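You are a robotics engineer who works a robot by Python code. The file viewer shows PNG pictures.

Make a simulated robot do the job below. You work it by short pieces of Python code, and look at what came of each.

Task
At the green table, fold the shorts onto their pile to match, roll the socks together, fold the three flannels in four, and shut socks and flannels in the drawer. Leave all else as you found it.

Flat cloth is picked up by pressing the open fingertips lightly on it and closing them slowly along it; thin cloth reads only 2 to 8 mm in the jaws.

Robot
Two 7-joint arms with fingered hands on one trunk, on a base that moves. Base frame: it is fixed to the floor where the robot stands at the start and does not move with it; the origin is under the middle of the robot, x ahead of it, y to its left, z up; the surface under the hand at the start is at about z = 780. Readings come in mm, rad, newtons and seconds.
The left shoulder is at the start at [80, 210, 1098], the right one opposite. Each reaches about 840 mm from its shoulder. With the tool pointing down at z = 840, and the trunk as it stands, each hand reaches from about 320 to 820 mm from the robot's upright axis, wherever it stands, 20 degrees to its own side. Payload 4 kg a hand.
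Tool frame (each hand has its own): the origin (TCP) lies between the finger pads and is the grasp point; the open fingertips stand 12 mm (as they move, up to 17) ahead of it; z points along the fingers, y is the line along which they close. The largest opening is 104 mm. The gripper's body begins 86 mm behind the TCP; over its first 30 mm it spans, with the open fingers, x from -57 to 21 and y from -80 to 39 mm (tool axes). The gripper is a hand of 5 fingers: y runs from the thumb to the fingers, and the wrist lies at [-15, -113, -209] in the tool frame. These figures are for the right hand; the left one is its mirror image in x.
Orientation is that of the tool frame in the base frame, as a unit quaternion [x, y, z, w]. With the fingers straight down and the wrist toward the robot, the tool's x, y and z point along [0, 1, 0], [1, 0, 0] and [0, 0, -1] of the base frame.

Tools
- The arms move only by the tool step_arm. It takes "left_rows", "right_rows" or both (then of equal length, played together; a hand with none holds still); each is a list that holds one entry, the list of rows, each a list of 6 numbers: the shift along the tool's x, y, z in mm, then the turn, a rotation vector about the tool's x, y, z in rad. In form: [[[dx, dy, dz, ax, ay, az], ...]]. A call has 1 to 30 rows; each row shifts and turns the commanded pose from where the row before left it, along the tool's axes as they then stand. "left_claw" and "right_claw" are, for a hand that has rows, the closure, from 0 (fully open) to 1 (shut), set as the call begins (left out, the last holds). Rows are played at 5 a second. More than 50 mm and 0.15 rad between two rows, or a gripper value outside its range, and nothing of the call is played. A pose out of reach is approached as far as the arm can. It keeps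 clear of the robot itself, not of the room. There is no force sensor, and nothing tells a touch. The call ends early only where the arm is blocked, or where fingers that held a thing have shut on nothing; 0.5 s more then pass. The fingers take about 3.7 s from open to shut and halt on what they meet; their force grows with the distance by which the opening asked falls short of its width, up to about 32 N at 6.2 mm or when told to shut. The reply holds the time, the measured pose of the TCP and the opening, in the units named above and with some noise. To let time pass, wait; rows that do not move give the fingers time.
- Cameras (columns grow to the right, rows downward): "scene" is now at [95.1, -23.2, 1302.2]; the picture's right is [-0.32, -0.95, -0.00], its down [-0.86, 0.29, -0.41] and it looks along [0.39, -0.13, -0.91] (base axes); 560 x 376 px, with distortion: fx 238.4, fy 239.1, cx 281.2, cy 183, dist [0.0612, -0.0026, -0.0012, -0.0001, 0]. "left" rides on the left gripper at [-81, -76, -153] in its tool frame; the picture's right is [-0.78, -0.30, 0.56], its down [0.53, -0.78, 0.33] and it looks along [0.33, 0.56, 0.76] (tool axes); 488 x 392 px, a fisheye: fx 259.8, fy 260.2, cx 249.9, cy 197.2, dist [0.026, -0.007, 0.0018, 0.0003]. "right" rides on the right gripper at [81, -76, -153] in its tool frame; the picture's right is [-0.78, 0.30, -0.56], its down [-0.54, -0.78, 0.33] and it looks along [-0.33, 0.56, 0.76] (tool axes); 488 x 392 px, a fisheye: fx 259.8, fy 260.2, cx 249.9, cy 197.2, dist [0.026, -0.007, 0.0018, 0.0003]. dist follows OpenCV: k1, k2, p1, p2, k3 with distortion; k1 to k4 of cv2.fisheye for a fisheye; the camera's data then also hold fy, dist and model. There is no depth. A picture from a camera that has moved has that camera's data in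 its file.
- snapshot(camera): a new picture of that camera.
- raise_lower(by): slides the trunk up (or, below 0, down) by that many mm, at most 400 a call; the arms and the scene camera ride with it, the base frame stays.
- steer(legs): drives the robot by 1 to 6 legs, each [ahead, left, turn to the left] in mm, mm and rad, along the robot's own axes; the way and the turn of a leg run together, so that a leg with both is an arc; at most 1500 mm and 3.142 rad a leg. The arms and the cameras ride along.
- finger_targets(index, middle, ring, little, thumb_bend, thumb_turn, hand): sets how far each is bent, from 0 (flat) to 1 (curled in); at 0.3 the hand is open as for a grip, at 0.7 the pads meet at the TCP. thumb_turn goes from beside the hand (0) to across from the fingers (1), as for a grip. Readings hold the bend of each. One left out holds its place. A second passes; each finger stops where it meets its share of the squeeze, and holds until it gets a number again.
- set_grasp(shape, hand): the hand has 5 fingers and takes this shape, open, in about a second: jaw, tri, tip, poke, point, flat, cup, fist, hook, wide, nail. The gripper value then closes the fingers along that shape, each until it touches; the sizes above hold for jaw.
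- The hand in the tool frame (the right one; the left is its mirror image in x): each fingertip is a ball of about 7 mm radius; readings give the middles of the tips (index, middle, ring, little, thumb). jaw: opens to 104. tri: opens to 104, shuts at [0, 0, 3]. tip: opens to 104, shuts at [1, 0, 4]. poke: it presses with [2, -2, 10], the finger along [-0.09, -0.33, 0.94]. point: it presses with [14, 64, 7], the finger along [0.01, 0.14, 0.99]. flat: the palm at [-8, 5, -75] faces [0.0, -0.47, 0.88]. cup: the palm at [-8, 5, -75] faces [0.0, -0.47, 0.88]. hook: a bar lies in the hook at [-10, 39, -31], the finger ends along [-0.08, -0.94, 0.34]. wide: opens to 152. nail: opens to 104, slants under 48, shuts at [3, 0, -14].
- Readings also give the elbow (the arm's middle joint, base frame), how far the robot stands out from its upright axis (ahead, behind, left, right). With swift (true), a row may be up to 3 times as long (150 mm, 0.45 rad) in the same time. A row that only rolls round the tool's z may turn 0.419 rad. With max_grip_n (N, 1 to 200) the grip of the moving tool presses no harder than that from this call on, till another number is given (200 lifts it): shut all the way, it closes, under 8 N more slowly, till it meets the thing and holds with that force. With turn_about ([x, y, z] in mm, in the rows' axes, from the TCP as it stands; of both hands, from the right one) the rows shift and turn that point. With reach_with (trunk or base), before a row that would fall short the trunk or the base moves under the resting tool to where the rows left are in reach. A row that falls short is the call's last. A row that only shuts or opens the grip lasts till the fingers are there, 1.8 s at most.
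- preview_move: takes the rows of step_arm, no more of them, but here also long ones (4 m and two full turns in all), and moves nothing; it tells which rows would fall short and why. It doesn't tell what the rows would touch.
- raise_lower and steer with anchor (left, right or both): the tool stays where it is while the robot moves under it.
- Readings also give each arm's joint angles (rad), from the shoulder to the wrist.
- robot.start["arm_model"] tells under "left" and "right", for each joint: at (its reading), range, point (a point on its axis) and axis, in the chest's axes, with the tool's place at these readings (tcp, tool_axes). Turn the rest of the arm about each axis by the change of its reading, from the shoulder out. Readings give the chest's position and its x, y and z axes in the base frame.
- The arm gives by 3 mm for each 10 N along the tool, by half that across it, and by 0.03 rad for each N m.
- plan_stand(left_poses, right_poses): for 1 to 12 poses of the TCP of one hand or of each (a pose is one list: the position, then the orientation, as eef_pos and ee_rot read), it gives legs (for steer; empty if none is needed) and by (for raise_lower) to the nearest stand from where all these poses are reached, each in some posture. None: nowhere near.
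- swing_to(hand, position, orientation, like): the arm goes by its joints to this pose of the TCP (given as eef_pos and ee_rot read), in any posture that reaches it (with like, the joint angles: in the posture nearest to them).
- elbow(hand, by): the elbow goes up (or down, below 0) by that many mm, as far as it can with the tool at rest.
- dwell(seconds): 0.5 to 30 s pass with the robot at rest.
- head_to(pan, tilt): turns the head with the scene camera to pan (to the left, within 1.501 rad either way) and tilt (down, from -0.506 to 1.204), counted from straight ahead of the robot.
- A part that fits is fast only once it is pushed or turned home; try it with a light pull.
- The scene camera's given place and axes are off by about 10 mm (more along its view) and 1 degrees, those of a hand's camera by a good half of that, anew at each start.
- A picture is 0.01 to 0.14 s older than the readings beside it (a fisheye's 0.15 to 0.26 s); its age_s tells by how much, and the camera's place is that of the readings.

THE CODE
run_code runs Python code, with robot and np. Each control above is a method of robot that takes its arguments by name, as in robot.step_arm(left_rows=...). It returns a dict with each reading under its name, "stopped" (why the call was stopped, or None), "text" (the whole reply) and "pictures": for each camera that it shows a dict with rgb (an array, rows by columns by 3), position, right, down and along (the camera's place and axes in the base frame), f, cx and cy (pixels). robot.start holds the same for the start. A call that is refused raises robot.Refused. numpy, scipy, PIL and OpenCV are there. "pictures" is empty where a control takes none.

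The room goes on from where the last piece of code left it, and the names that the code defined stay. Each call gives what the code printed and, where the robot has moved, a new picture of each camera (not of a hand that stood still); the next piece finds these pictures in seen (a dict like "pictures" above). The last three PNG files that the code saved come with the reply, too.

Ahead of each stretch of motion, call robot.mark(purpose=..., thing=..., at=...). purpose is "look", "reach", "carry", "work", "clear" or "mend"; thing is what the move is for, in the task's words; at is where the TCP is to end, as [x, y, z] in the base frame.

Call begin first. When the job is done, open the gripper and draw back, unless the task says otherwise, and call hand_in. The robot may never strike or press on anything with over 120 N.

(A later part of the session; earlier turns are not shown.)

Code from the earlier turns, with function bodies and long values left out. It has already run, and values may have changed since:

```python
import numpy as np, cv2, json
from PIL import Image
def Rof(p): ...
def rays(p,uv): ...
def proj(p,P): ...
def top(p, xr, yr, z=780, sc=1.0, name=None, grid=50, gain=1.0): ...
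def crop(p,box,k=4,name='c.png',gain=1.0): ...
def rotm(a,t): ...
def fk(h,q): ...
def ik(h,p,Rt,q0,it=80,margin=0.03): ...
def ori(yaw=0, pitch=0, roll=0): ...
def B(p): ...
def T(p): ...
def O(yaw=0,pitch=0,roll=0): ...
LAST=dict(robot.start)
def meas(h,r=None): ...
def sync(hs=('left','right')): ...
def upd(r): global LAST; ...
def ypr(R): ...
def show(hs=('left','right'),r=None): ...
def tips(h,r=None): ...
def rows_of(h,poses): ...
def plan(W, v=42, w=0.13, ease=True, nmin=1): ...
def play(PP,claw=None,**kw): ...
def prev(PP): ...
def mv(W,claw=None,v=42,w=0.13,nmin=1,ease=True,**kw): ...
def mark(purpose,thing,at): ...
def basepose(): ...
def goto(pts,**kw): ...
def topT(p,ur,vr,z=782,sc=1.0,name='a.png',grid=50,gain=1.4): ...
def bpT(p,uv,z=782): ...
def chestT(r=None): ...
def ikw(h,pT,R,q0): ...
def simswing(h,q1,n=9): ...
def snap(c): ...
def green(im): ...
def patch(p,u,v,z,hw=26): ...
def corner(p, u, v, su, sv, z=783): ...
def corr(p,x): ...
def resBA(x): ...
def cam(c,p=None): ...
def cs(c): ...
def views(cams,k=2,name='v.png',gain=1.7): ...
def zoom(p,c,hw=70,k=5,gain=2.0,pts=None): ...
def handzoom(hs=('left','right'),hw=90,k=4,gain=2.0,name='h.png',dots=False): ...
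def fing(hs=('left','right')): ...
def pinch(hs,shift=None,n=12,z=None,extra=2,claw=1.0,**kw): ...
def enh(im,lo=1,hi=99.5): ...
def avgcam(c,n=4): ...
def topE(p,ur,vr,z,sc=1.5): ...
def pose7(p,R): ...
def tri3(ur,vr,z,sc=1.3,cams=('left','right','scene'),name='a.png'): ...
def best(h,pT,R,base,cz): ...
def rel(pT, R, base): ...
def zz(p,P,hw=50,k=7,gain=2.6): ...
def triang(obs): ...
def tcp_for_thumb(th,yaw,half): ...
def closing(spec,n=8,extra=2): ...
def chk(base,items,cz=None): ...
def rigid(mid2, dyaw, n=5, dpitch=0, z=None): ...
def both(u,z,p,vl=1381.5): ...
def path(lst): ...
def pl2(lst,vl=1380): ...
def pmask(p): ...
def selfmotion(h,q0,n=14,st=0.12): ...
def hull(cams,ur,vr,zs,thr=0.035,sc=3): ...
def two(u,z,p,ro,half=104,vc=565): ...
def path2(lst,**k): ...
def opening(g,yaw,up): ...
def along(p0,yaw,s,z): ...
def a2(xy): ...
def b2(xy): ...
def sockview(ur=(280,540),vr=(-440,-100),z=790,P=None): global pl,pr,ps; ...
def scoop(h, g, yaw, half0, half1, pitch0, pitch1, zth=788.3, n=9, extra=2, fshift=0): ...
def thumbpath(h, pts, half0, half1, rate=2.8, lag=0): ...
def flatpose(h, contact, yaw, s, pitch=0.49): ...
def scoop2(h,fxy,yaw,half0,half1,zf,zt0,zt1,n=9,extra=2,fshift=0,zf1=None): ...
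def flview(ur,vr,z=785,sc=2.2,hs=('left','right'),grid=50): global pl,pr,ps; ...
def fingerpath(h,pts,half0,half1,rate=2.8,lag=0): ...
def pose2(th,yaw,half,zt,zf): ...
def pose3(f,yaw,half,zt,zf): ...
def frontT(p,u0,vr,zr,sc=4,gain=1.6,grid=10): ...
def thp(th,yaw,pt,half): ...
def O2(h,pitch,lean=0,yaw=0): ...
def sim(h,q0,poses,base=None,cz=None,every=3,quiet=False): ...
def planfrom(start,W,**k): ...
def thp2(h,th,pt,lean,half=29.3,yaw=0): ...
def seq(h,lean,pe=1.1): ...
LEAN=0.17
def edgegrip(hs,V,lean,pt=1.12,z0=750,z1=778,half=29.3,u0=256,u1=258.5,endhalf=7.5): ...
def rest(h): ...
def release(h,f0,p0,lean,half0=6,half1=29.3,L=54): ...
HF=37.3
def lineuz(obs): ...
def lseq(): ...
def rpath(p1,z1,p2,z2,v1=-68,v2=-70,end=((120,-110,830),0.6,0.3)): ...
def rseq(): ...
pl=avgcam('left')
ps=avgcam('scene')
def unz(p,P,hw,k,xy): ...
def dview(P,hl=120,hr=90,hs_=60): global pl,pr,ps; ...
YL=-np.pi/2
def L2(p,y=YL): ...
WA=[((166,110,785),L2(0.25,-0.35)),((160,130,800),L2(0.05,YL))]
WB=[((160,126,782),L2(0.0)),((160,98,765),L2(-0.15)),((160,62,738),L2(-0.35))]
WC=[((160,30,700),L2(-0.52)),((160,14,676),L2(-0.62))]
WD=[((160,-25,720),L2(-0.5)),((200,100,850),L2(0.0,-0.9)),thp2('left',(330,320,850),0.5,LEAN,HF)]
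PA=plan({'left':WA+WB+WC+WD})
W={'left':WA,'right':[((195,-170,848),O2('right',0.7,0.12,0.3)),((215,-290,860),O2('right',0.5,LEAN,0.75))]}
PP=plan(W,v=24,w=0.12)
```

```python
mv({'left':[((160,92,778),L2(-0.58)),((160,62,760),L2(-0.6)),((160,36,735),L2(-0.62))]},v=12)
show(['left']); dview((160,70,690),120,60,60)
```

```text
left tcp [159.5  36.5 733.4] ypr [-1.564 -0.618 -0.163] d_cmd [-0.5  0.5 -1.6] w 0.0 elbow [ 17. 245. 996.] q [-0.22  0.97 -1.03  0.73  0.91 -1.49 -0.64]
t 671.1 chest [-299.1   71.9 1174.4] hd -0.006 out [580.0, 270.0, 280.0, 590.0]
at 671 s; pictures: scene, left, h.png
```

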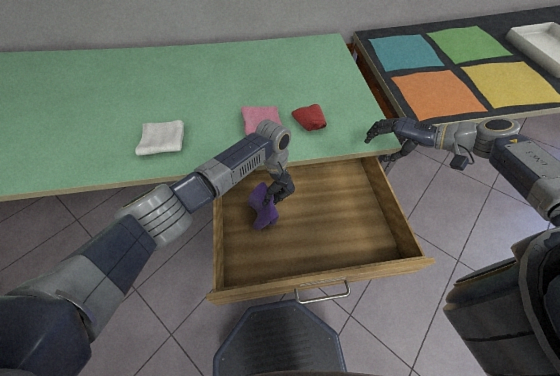

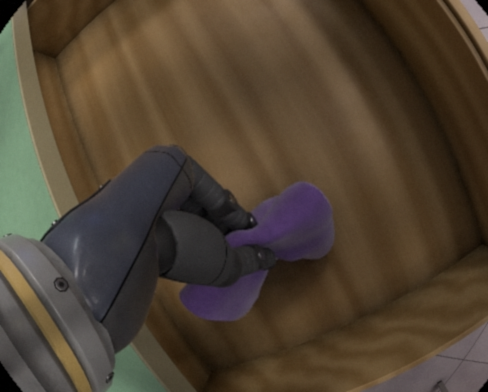

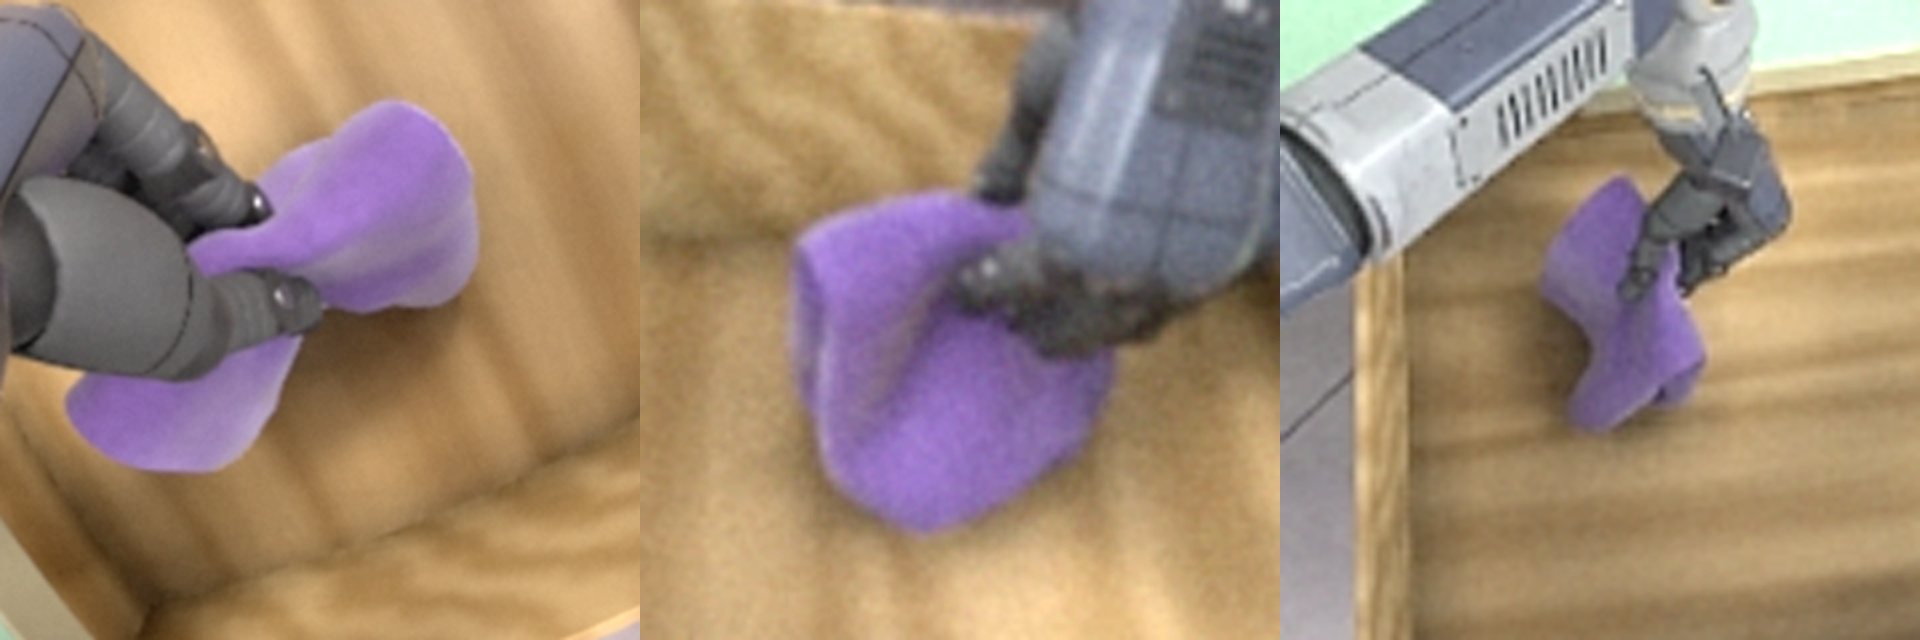

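```python
WA=[((160,70,820),L2(-0.5)),((160,160,892),L2(-0.4)),((160,238,880),L2(-0.4)),((160,245,785),L2(-0.5))]
WB=[((160,205,774),L2(-0.65)),((160,165,756),L2(-0.72)),((160,137,722),L2(-0.74))]
WC=[((160,112,696),L2(-0.72)),((160,80,677),L2(-0.66)),((160,35,720),L2(-0.5))]
PA=plan({'left':WA+WB+WC}); print(sim('left',LAST['left_joint angles'],PA['left'],every=3))
if prev(PA):
    mark('mend','purple flannel',(160,137,722))
    mv({'left':WA},v=26)
    mv({'left':WB},v=14)
    show(['left']); dview((160,170,735),130,60,60)
```

```text
left 2 [160.  71. 821.] [ 0.01  0.97 -0.98  1.08  0.97 -1.69 -0.62] el [ 22. 300. 996.] e 0.0 m 0.31
   left 5 [160. 162. 892.] [ 0.3   0.98 -0.89  1.35  1.07 -1.9  -0.71] el [  7. 368. 996.] e 0.0 m 0.11
   left 8 [160. 243. 839.] [ 0.51  0.87 -0.97  1.35  0.98 -1.87 -0.91] el [-33. 404. 973.] e 0.0 m 0.14
   left 11 [160. 191. 769.] [ 0.25  0.86 -1.1   1.15  0.81 -1.73 -0.76] el [-10. 354. 971.] e 0.1 m 0.28
   left 14 [160. 104. 689.] [-0.12  0.88 -1.07  0.71  0.83 -1.46 -0.72] el [  6. 271. 976.] e 0.1 m 0.55
   left 17 [160.  35. 720.] [-0.17  0.91 -0.98  0.76  0.93 -1.42 -0.72] el [  9. 259. 981.] e 0.0 m 0.59
(array([-0.17119752,  0.90970304, -0.97746295,  0.75776156,  0.92780304,
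       -1.41776686, -0.71827632]), np.float64(0.07), np.float64(0.1))
every row is in reach
left tcp [160.8 138.2 721.1] ypr [-1.565 -0.739 -0.168] d_cmd [ 0.8  1.2 -0.9] w 0.0 elbow [ 20. 316. 998.] q [ 0.06  0.96 -1.32  0.9   0.98 -1.52 -0.63]
t 678.5 chest [-299.    72.2 1175. ] hd -0.006 out [580.0, 270.0, 320.0, 590.0]
at 679 s; pictures: scene, left, h.png
```

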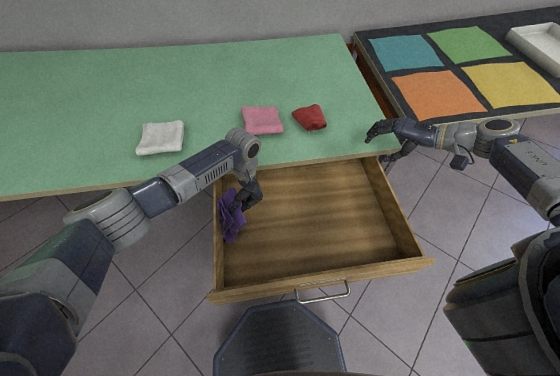

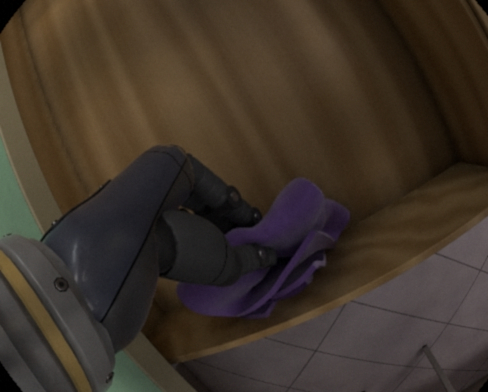

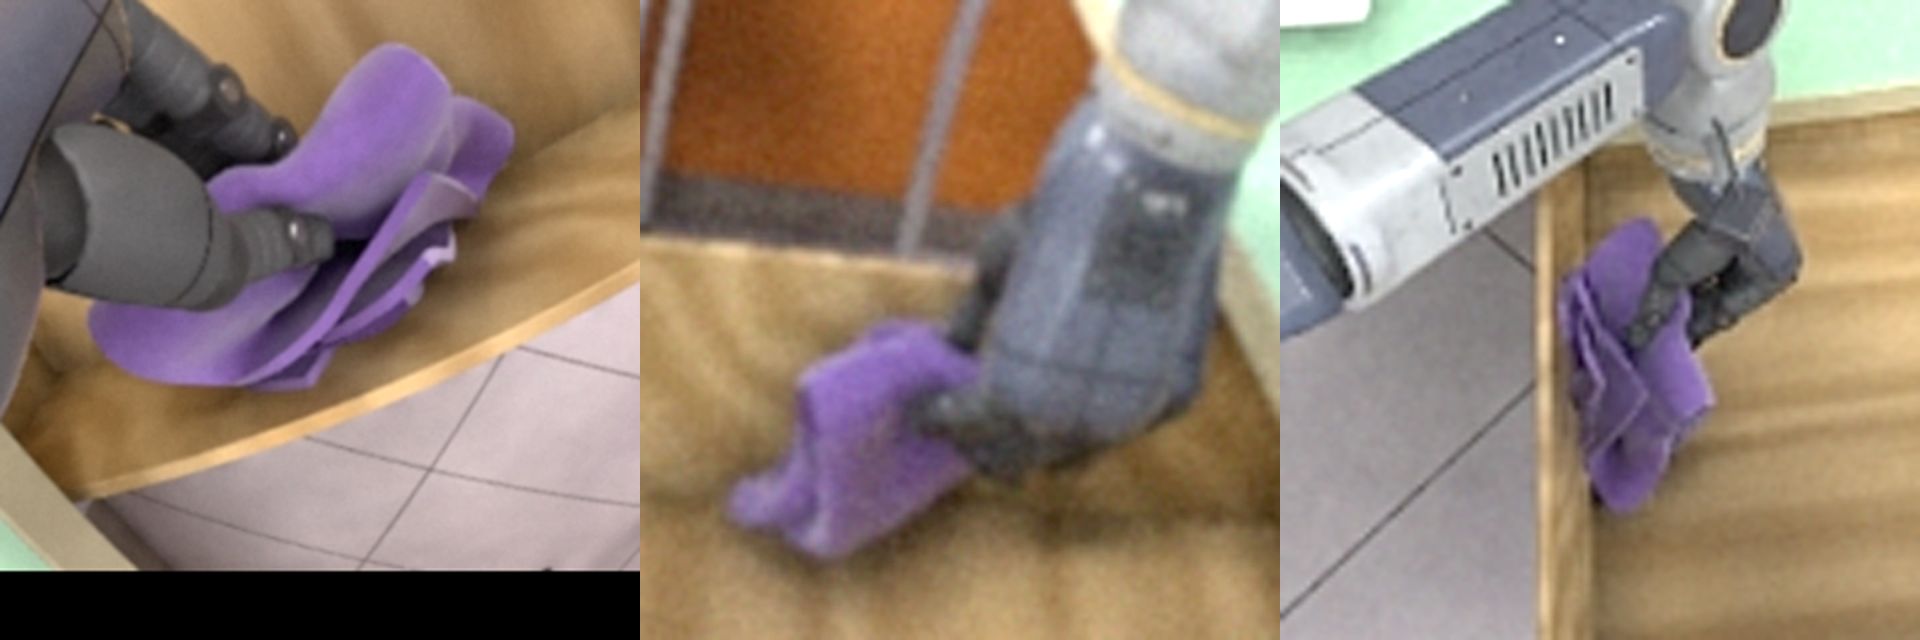

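```python
mark('carry','purple flannel',(160,75,684))
mv({'left':[((160,105,706),L2(-0.74)),((160,75,688),L2(-0.72))]},v=11)
show(['left']); dview((160,120,670),130,60,60)
```

```text
left tcp [160.5  75.8 687.5] ypr [-1.571 -0.722 -0.174] d_cmd [ 0.5  0.8 -0.5] w 0.0 elbow [  22.  248. 1002.] q [-0.22  0.98 -1.24  0.59  1.02 -1.39 -0.66]
t 681.1 chest [-299.    71.8 1175. ] hd -0.006 out [580.0, 270.0, 280.0, 590.0]
at 681 s; pictures: scene, left, h.png
```

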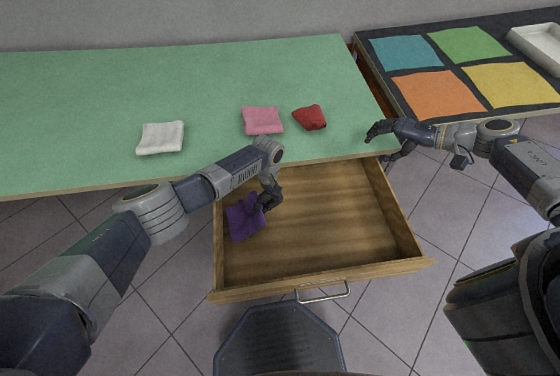

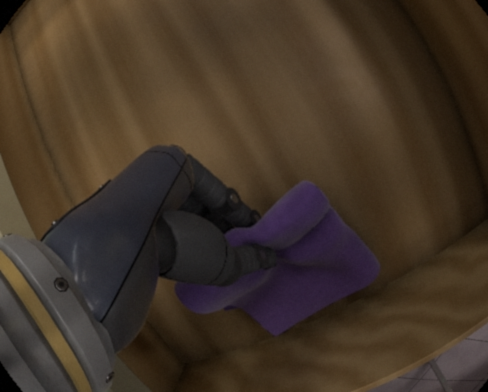

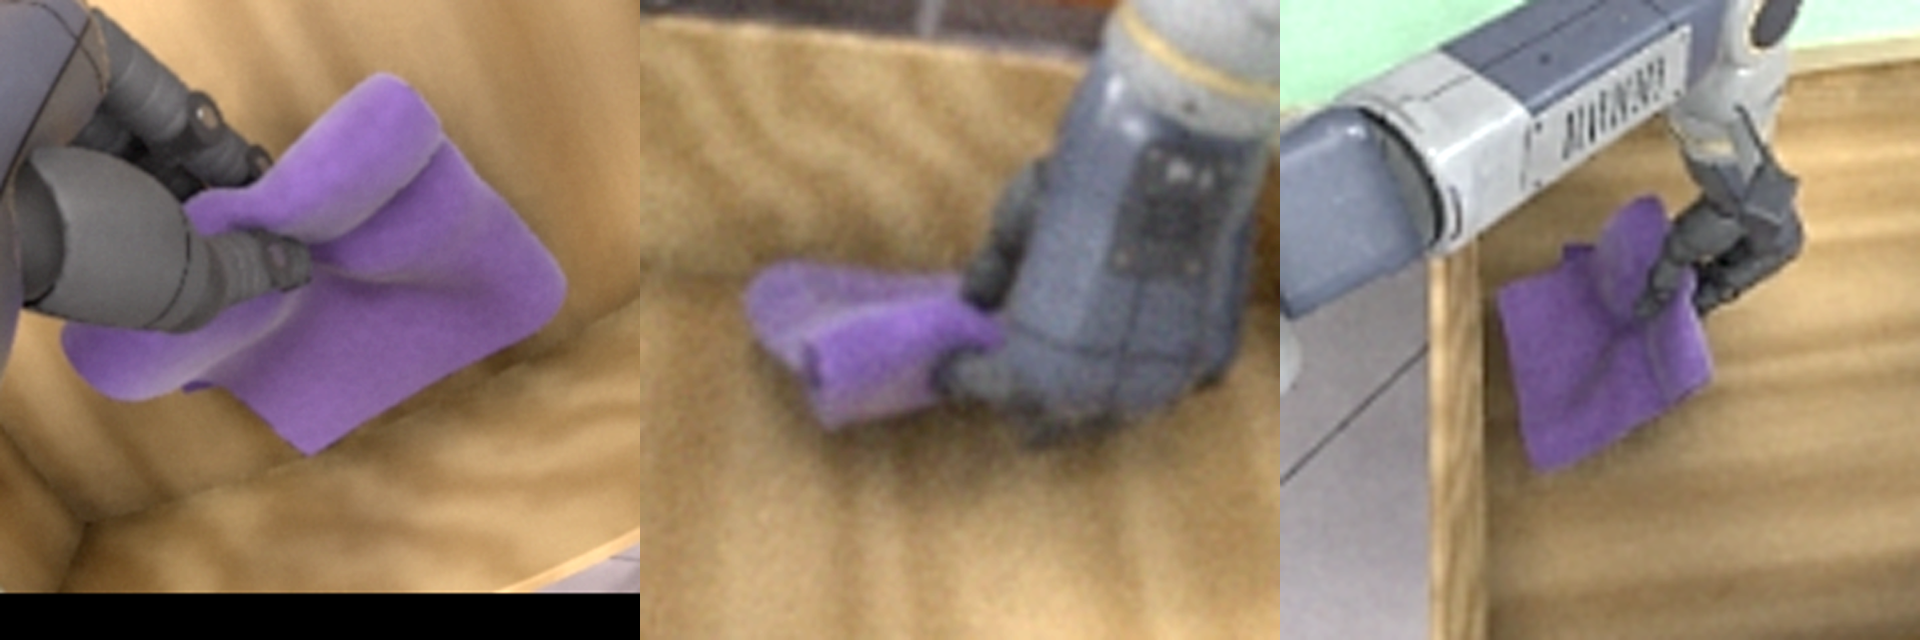

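```python
def release2(h,f0,p0,lean,yaw,half0=7,half1=37.3,L=54,up=32):
    du=np.array([0,0,2,6,12,19,27,35,42,48,52,54])*L/54; dz=np.array([0,0,0,0,0,0,0,1,4,10,20,32])*up/32; out=[]; d=np.array([np.cos(yaw),np.sin(yaw),0])
    for i,(a,b) in enumerate(zip(du,dz)):
        hf=min(half1,half0+2.8*max(0,i+0.5)); R=O2(h,p0+0.025*max(0,i-3),lean,yaw)
        out.append((B(np.array(f0)+a*d+[0,0,b])-R@np.array([0,hf,4.0]),R))
    return out
PL=-0.8
PP=plan({'left':[((160,66,675),L2(PL))]},v=8,w=0.05)
f0=T(PP['left'][-1][0]+PP['left'][-1][1]@np.array([0,7,4.])); print(f0)
PR={'left':release2('left',f0,PL,LEAN,YL,L=56,up=40)}
print(sim('left',LAST['left_joint angles'],PP['left']+PR['left'],every=3))
if prev({'left':PP['left']+PR['left']}):
    play(PP); mark('clear','purple flannel',T(PR['left'][-1][0]))
    play(PR,{'left':1-60/104}); show(['left']); dview((160,90,665),130,60,60)
```

```text
[159.3232706   63.95111398 667.23185328]
   left 2 [160.  68. 677.] [-0.36  1.01 -1.23  0.39  1.04 -1.36 -0.69] el [  20.  211. 1009.] e 0.0 m 0.36
   left 5 [160.  69. 678.] [-0.37  1.01 -1.23  0.37  1.04 -1.37 -0.69] el [  20.  208. 1010.] e 0.1 m 0.34
   left 8 [160.  63. 684.] [-0.35  1.01 -1.23  0.41  1.04 -1.37 -0.68] el [  22.  212. 1010.] e 0.1 m 0.38
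   left 11 [160.  47. 690.] [-0.33  1.01 -1.21  0.47  1.06 -1.36 -0.68] el [  23.  219. 1009.] e 0.1 m 0.44
   left 14 [160.  37. 717.] [-0.24  1.01 -1.19  0.64  1.07 -1.4  -0.65] el [  28.  241. 1010.] e 0.0 m 0.6
   left 15 [160.  37. 732.] [-0.19  1.02 -1.19  0.71  1.07 -1.42 -0.63] el [  30.  251. 1011.] e 0.0 m 0.58
(array([-0.19443755,  1.01618641, -1.19027505,  0.70862386,  1.07309244,
       -1.42425481, -0.63114948]), np.float64(0.3), np.float64(0.3))
every row is in reach
left tcp [160.5  37.2 730.9] ypr [-1.573 -0.605 -0.17 ] d_cmd [ 0.5  0.7 -0.6] w 59.8 elbow [  30.  254. 1011.] q [-0.18  1.02 -1.21  0.73  1.08 -1.42 -0.62]
t 685.6 chest [-299.    71.7 1174.5] hd -0.006 out [580.0, 270.0, 280.0, 590.0]
at 686 s; pictures: scene, left, h.png
```

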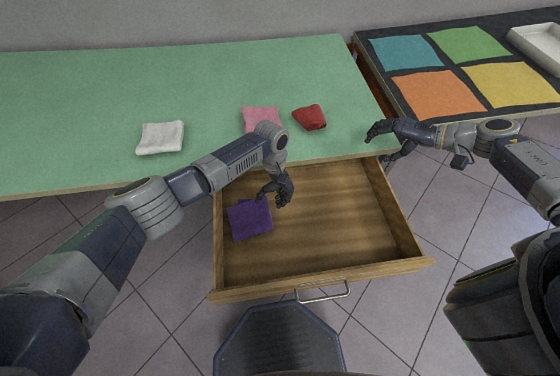

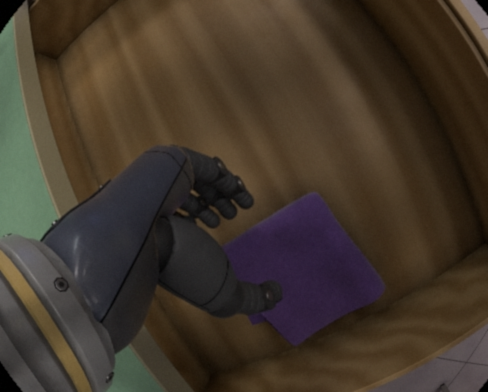

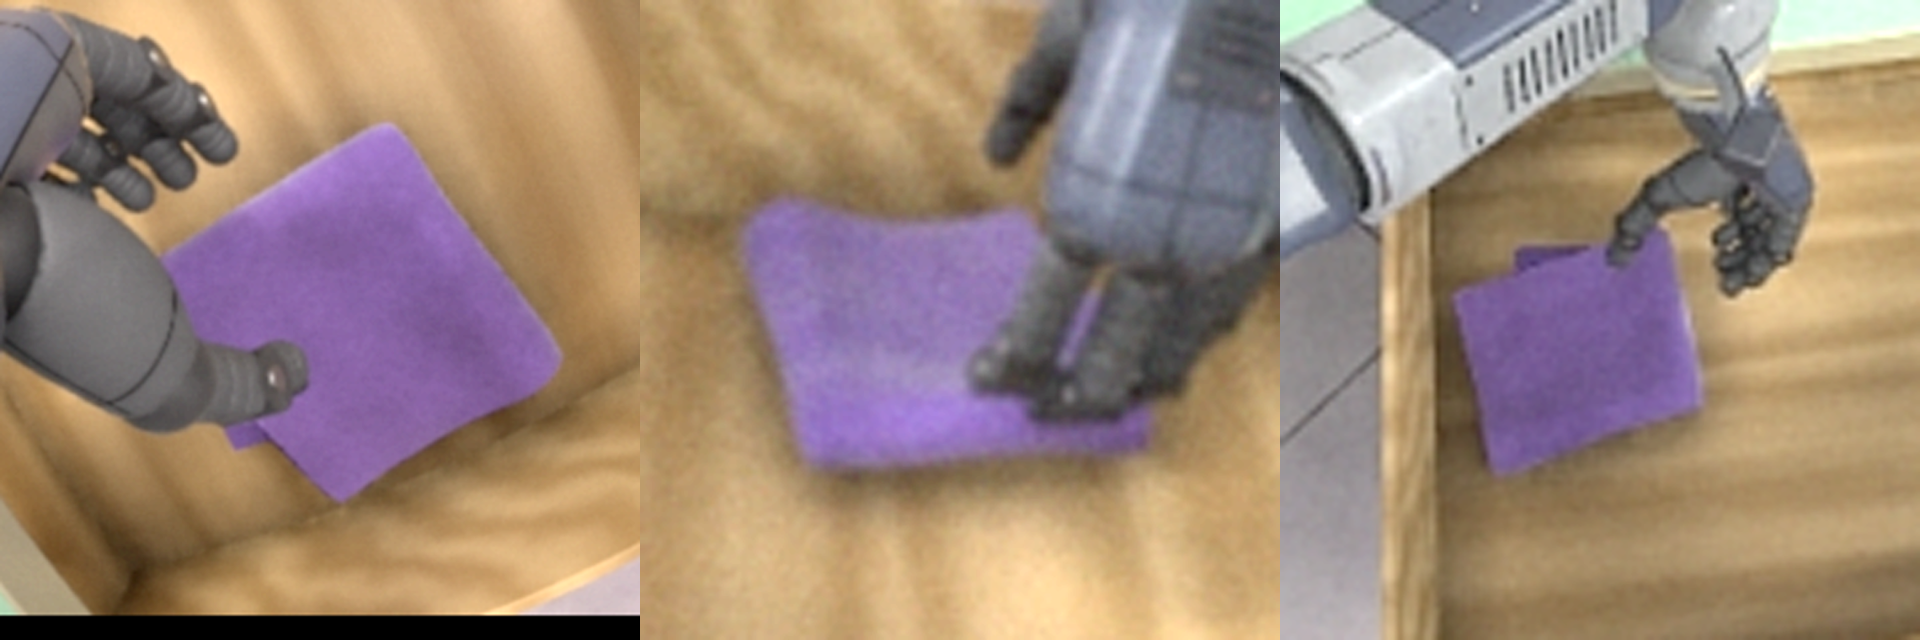

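```python
a=topT(ps,(50,290),(-10,230),z=658,sc=3.4,name=None,gain=1.9,grid=20); b=topT(pl,(50,290),(-10,230),z=658,sc=3.4,name=None,gain=2.9,grid=20)
Image.fromarray(np.hstack([a,b])).save('a.png')
```

```text
at 686 s; pictures: a.png
```

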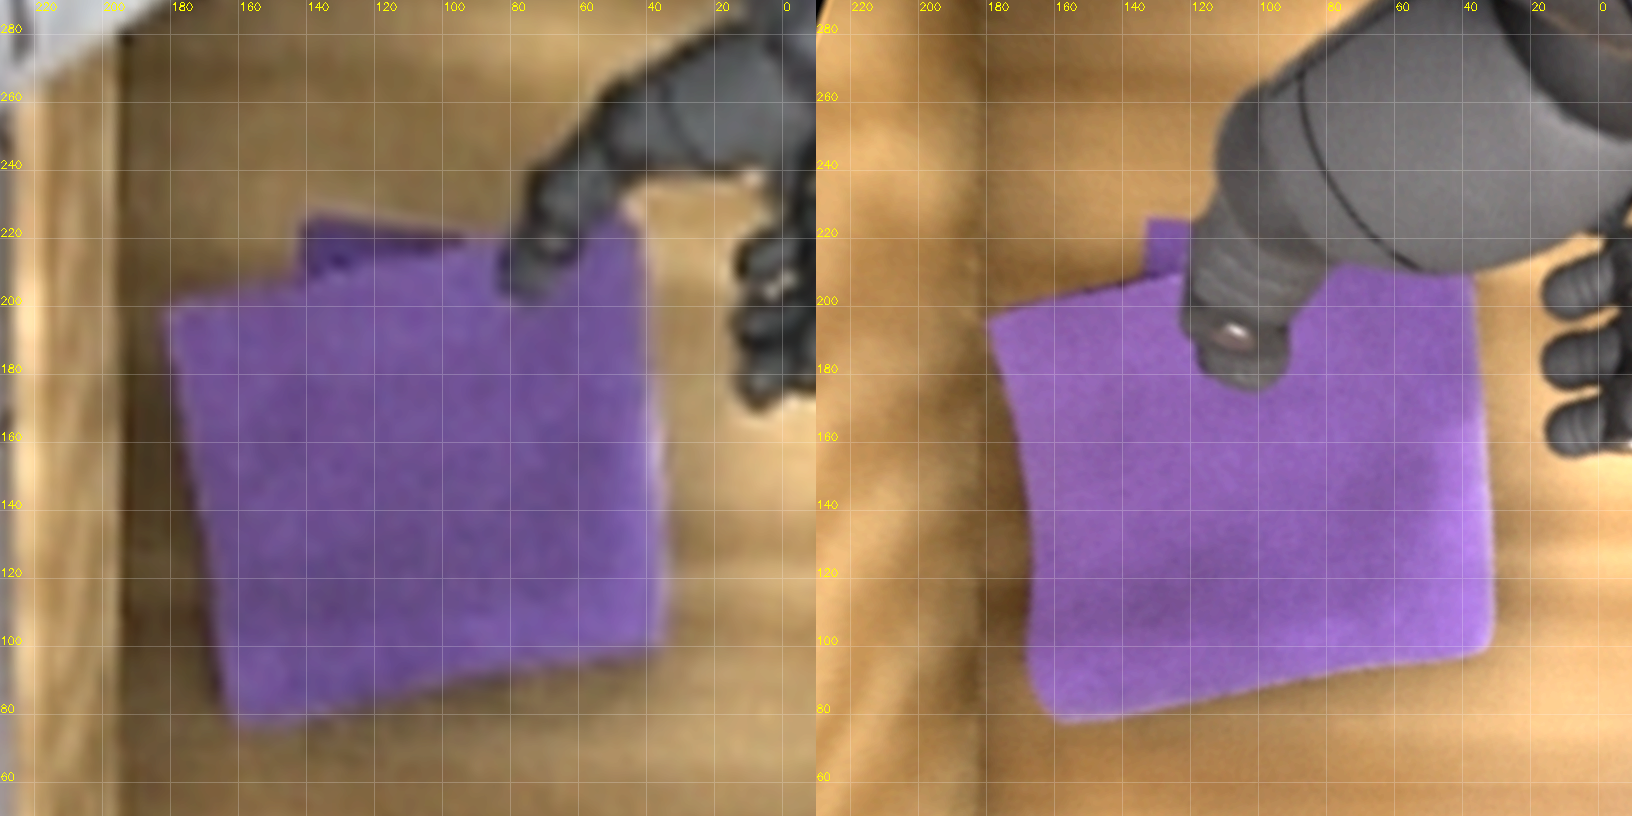

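```python
mark('mend','purple flannel',(152,92,664))
RS=O(-1.45,0.012)
mv({'left':[((156,70,718),O2('left',-0.25,0.07,-1.52)),((152,92,680),RS)]},v=14,w=0.12)
off=T(meas('left')[0])[2]-680; print('free offset',off)
for z in (670,666.5,664,661.5,659):
    mv({'left':[((152,92,z),RS)]},v=5,ease=False)
    d=T(meas('left')[0])[2]-z-off; print(z,round(d,1),np.round(tips('left')[[0,1,4],2],1))
    if d>1.0: break
dview((152,100,665),130,60,60)
```

```text
free offset -0.39999999999997726
670 0.6 [666.7 666.4 666.5]
666.5 1.1 [663.8 663.6 663.5]
at 689 s; pictures: scene, left, h.png
```

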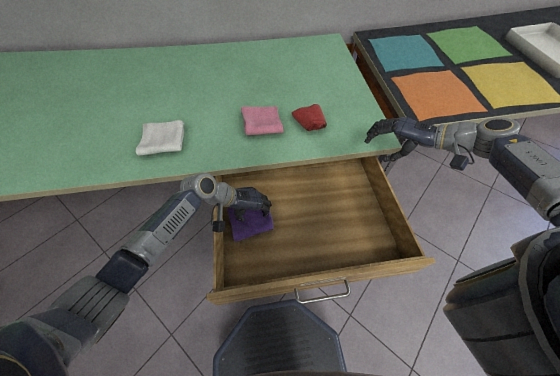

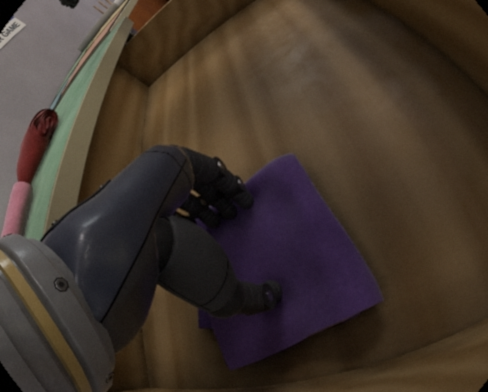

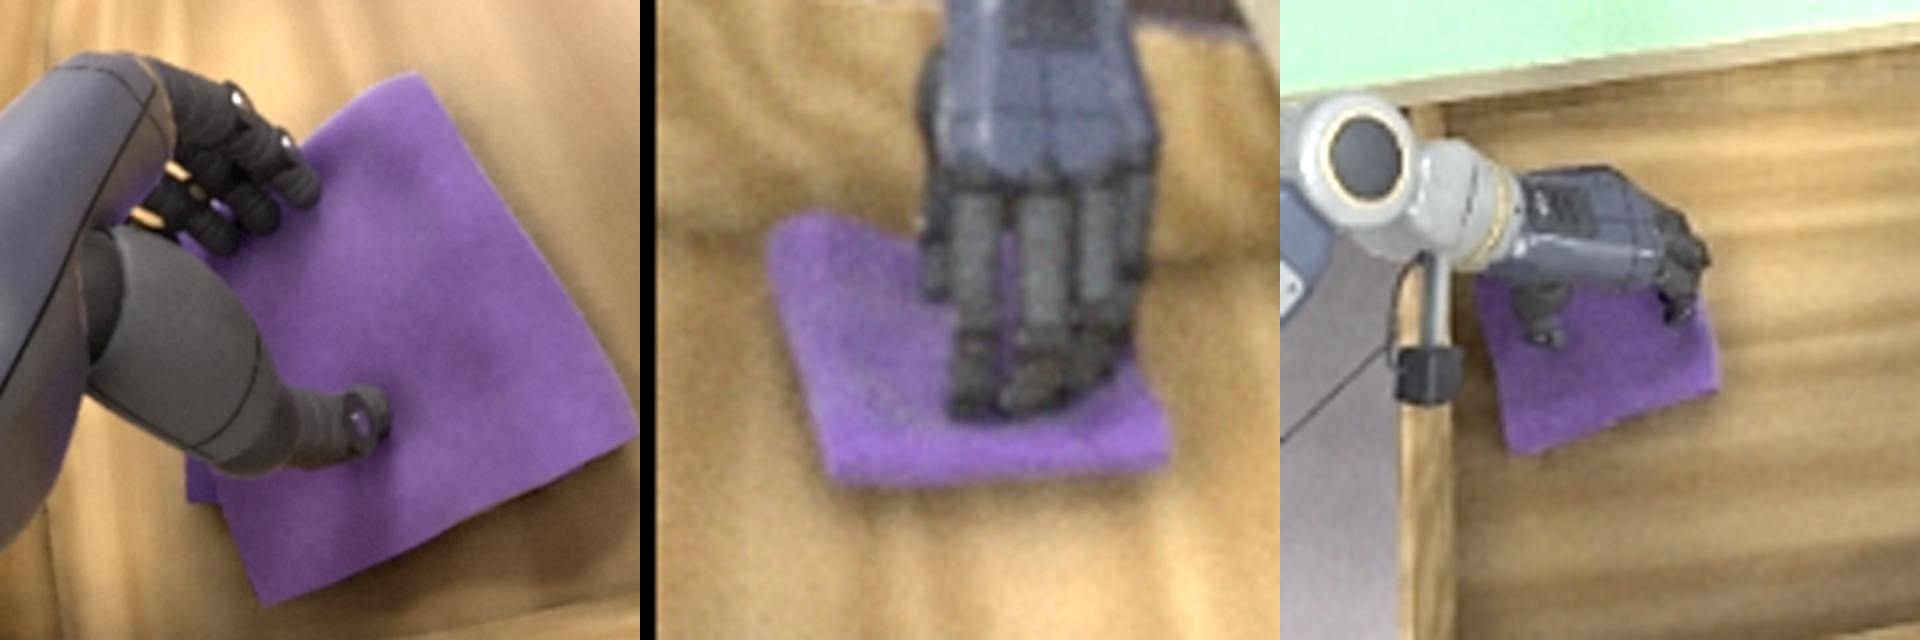

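```python
p,R=meas('left'); rel=R.T@(np.array(pl['position'])-p)
c0=T(B((160.5,37.2,730.9))+O2('left',-0.605,0.17,-1.573)@rel); print(c0)
def tri2(o1,P1,p2,uv):
    d1=np.array(P1)-o1; d1/=np.linalg.norm(d1); o2=T(p2['position']); d2=T(rays(p2,[uv])[0]); A=np.zeros((3,3)); b=np.zeros(3)
    for o,d in ((o1,d1),(o2,d2)): M=np.eye(3)-np.outer(d,d); A+=M; b+=M@o
    X=np.linalg.solve(A,b); return np.round(X,1), round(float(np.linalg.norm(np.cross(X-o1,d1))),1)
P=(152,100,665); k=640/260
print('Cl',tri2(c0,(225.5,133,658),pl,unz(pl,P,130,k,(187,501))))
print('Ct',tri2(c0,(197,179.5,658),pl,unz(pl,P,130,k,(264,605))))
print('fold near',tri2(c0,(99,31,658),pl,unz(pl,P,130,k,(416,72))))
```

```text
[107.93613725   6.85661372 907.98130373]
Cl (array([230.4, 138.2, 648.5]), 0.5)
Ct (array([195.7, 177.3, 660.4]), 0.6)
fold near (array([100.4,  31.5, 656.9]), 1.5)
at 689 s; pictures: none, as the robot has not moved
```

```python
ZF=642
mv({'left':[((152,92,664.3),RS)]},v=5,ease=False)
mv({'left':[((120,-58,664.3),RS)]},v=20)
show(['left']); fing(['left'])
mv({'left':[((135,-35,700),O(-1.05,0.012))]},v=14,w=0.12)
dview((120,-45,660),130,70,60)
a=topT(ps,(10,250),(-150,90),z=652,sc=3.4,name=None,gain=1.9,grid=20); b=topT(pl,(10,250),(-150,90),z=652,sc=3.4,name=None,gain=2.9,grid=20)
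Image.fromarray(np.hstack([a,b])).save('a.png')
```

```text
left tcp [121.7 -56.9 665.7] ypr [-1.449  0.012  0.002] d_cmd [1.7 1.1 1.4] w 34.3 elbow [-51. 303. 928.] q [ 0.01  0.63 -1.16  1.01  1.04 -0.8  -0.76]
t 692.1 chest [-299.7   72.1 1174.9] hd -0.006 out [580.0, 270.0, 300.0, 590.0]
left bend [0.59, 0.57, 0.6, 0.61, 0.57, 1.0] tips(tool) [[-5.1, 22.0, 2.8], [10.3, 24.5, 4.0], [0.2, -24.1, 3.7]] tipz [663.2 662.  664.6 661.7]
at 694 s; pictures: scene, left, h.png, a.png
```

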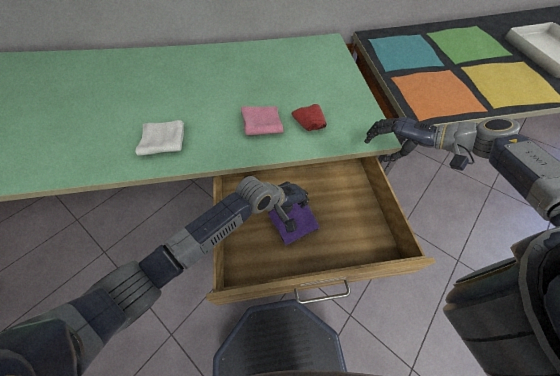

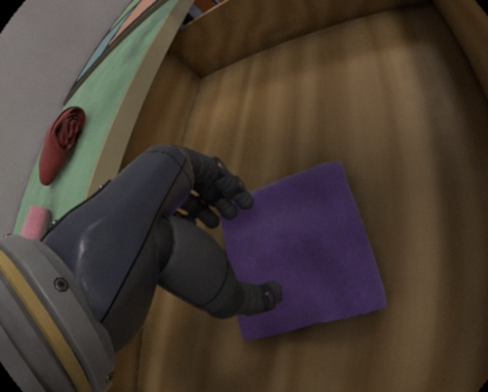

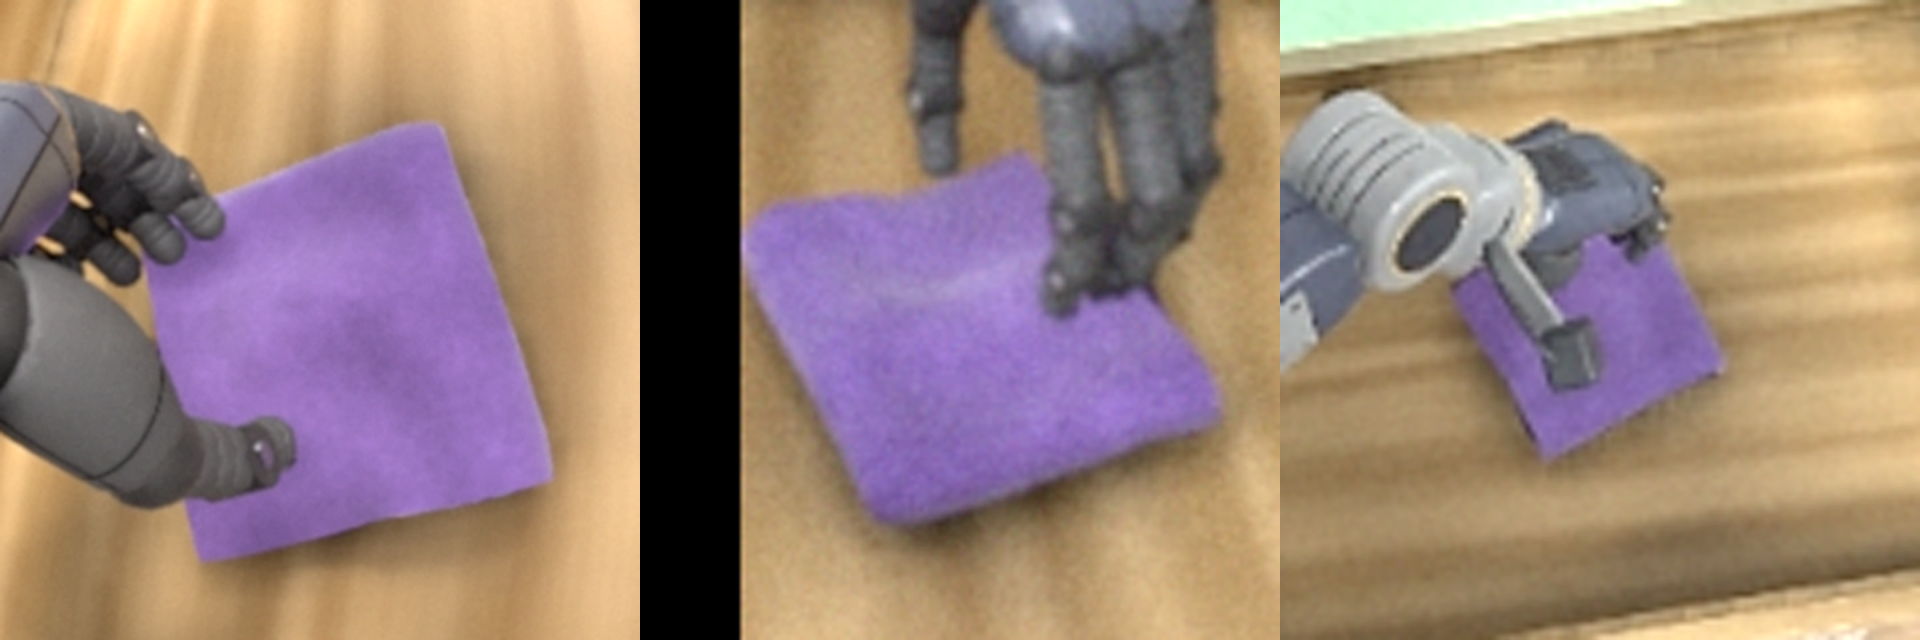

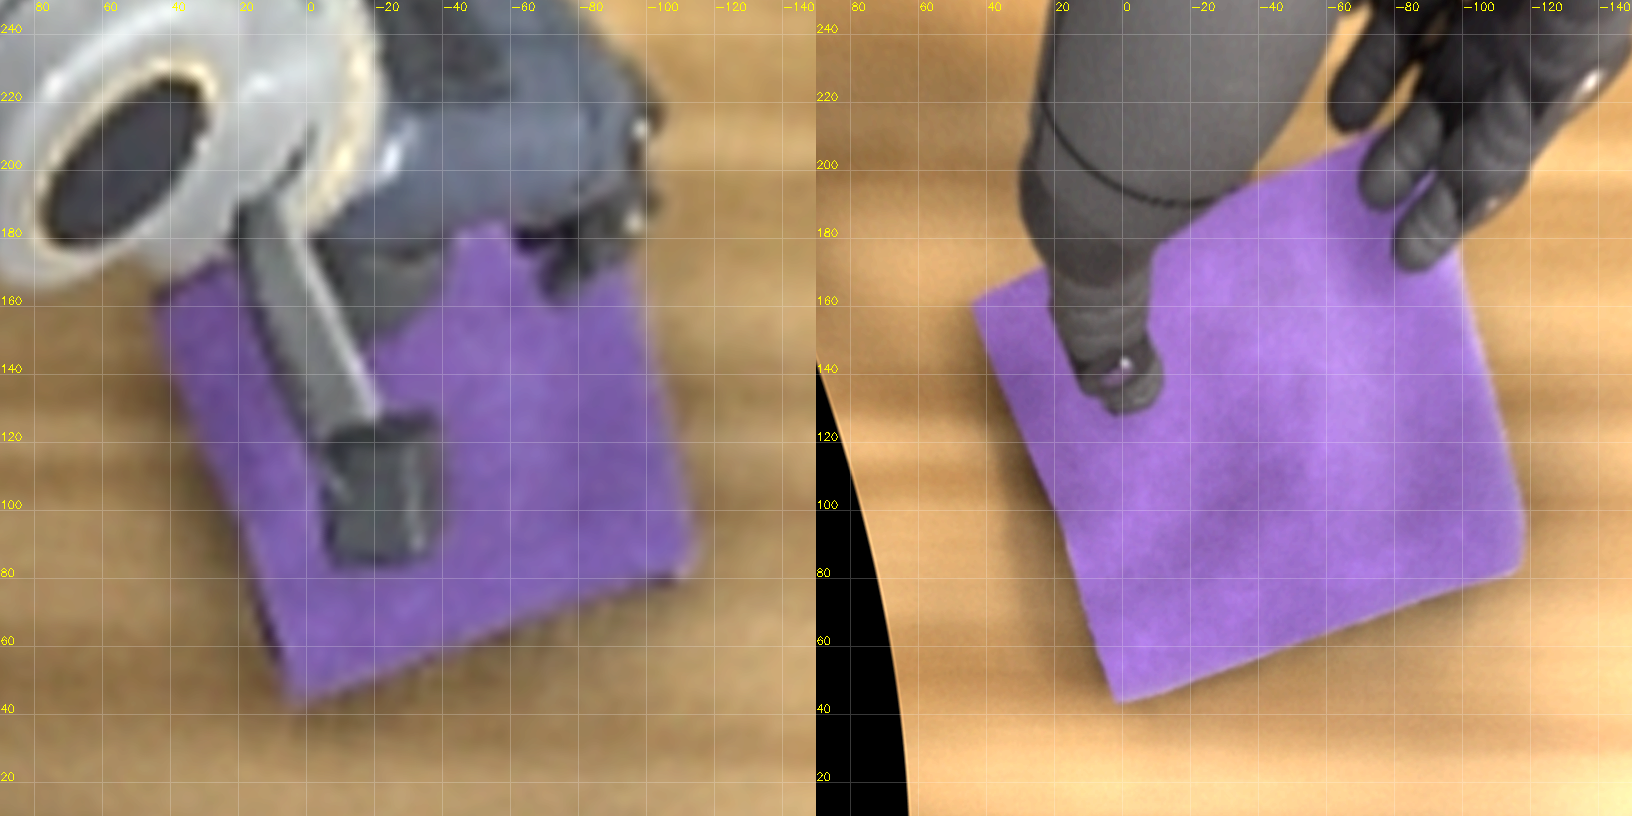

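```python
mv({'left':[((172,20,692),O(-0.5,0.012))]},v=14,w=0.12)
show(['left']); fing(['left'])
dview((170,15,660),110,70,60)
a=topT(ps,(30,270),(-140,100),z=652,sc=3.4,name=None,gain=1.9,grid=20); b=topT(pl,(30,270),(-140,100),z=652,sc=3.4,name=None,gain=2.9,grid=20)
Image.fromarray(np.hstack([a,b])).save('a.png')
```

```text
left tcp [172.   20.6 691.4] ypr [-0.498  0.013  0.002] d_cmd [-0.   0.6 -0.6] w 59.0 elbow [-125.  315.  891.] q [ 0.15  0.37 -1.01  1.33  0.06 -0.92  0.41]
t 695.9 chest [-299.6   72.1 1174.7] hd -0.006 out [580.0, 270.0, 310.0, 590.0]
left bend [0.47, 0.47, 0.47, 0.47, 0.48, 1.0] tips(tool) [[-6.2, 36.5, 4.5], [10.7, 37.1, 3.5], [-0.5, -38.1, 2.3]] tipz [687.3 688.4 691.7 688.6]
at 696 s; pictures: scene, left, h.png, a.png
```

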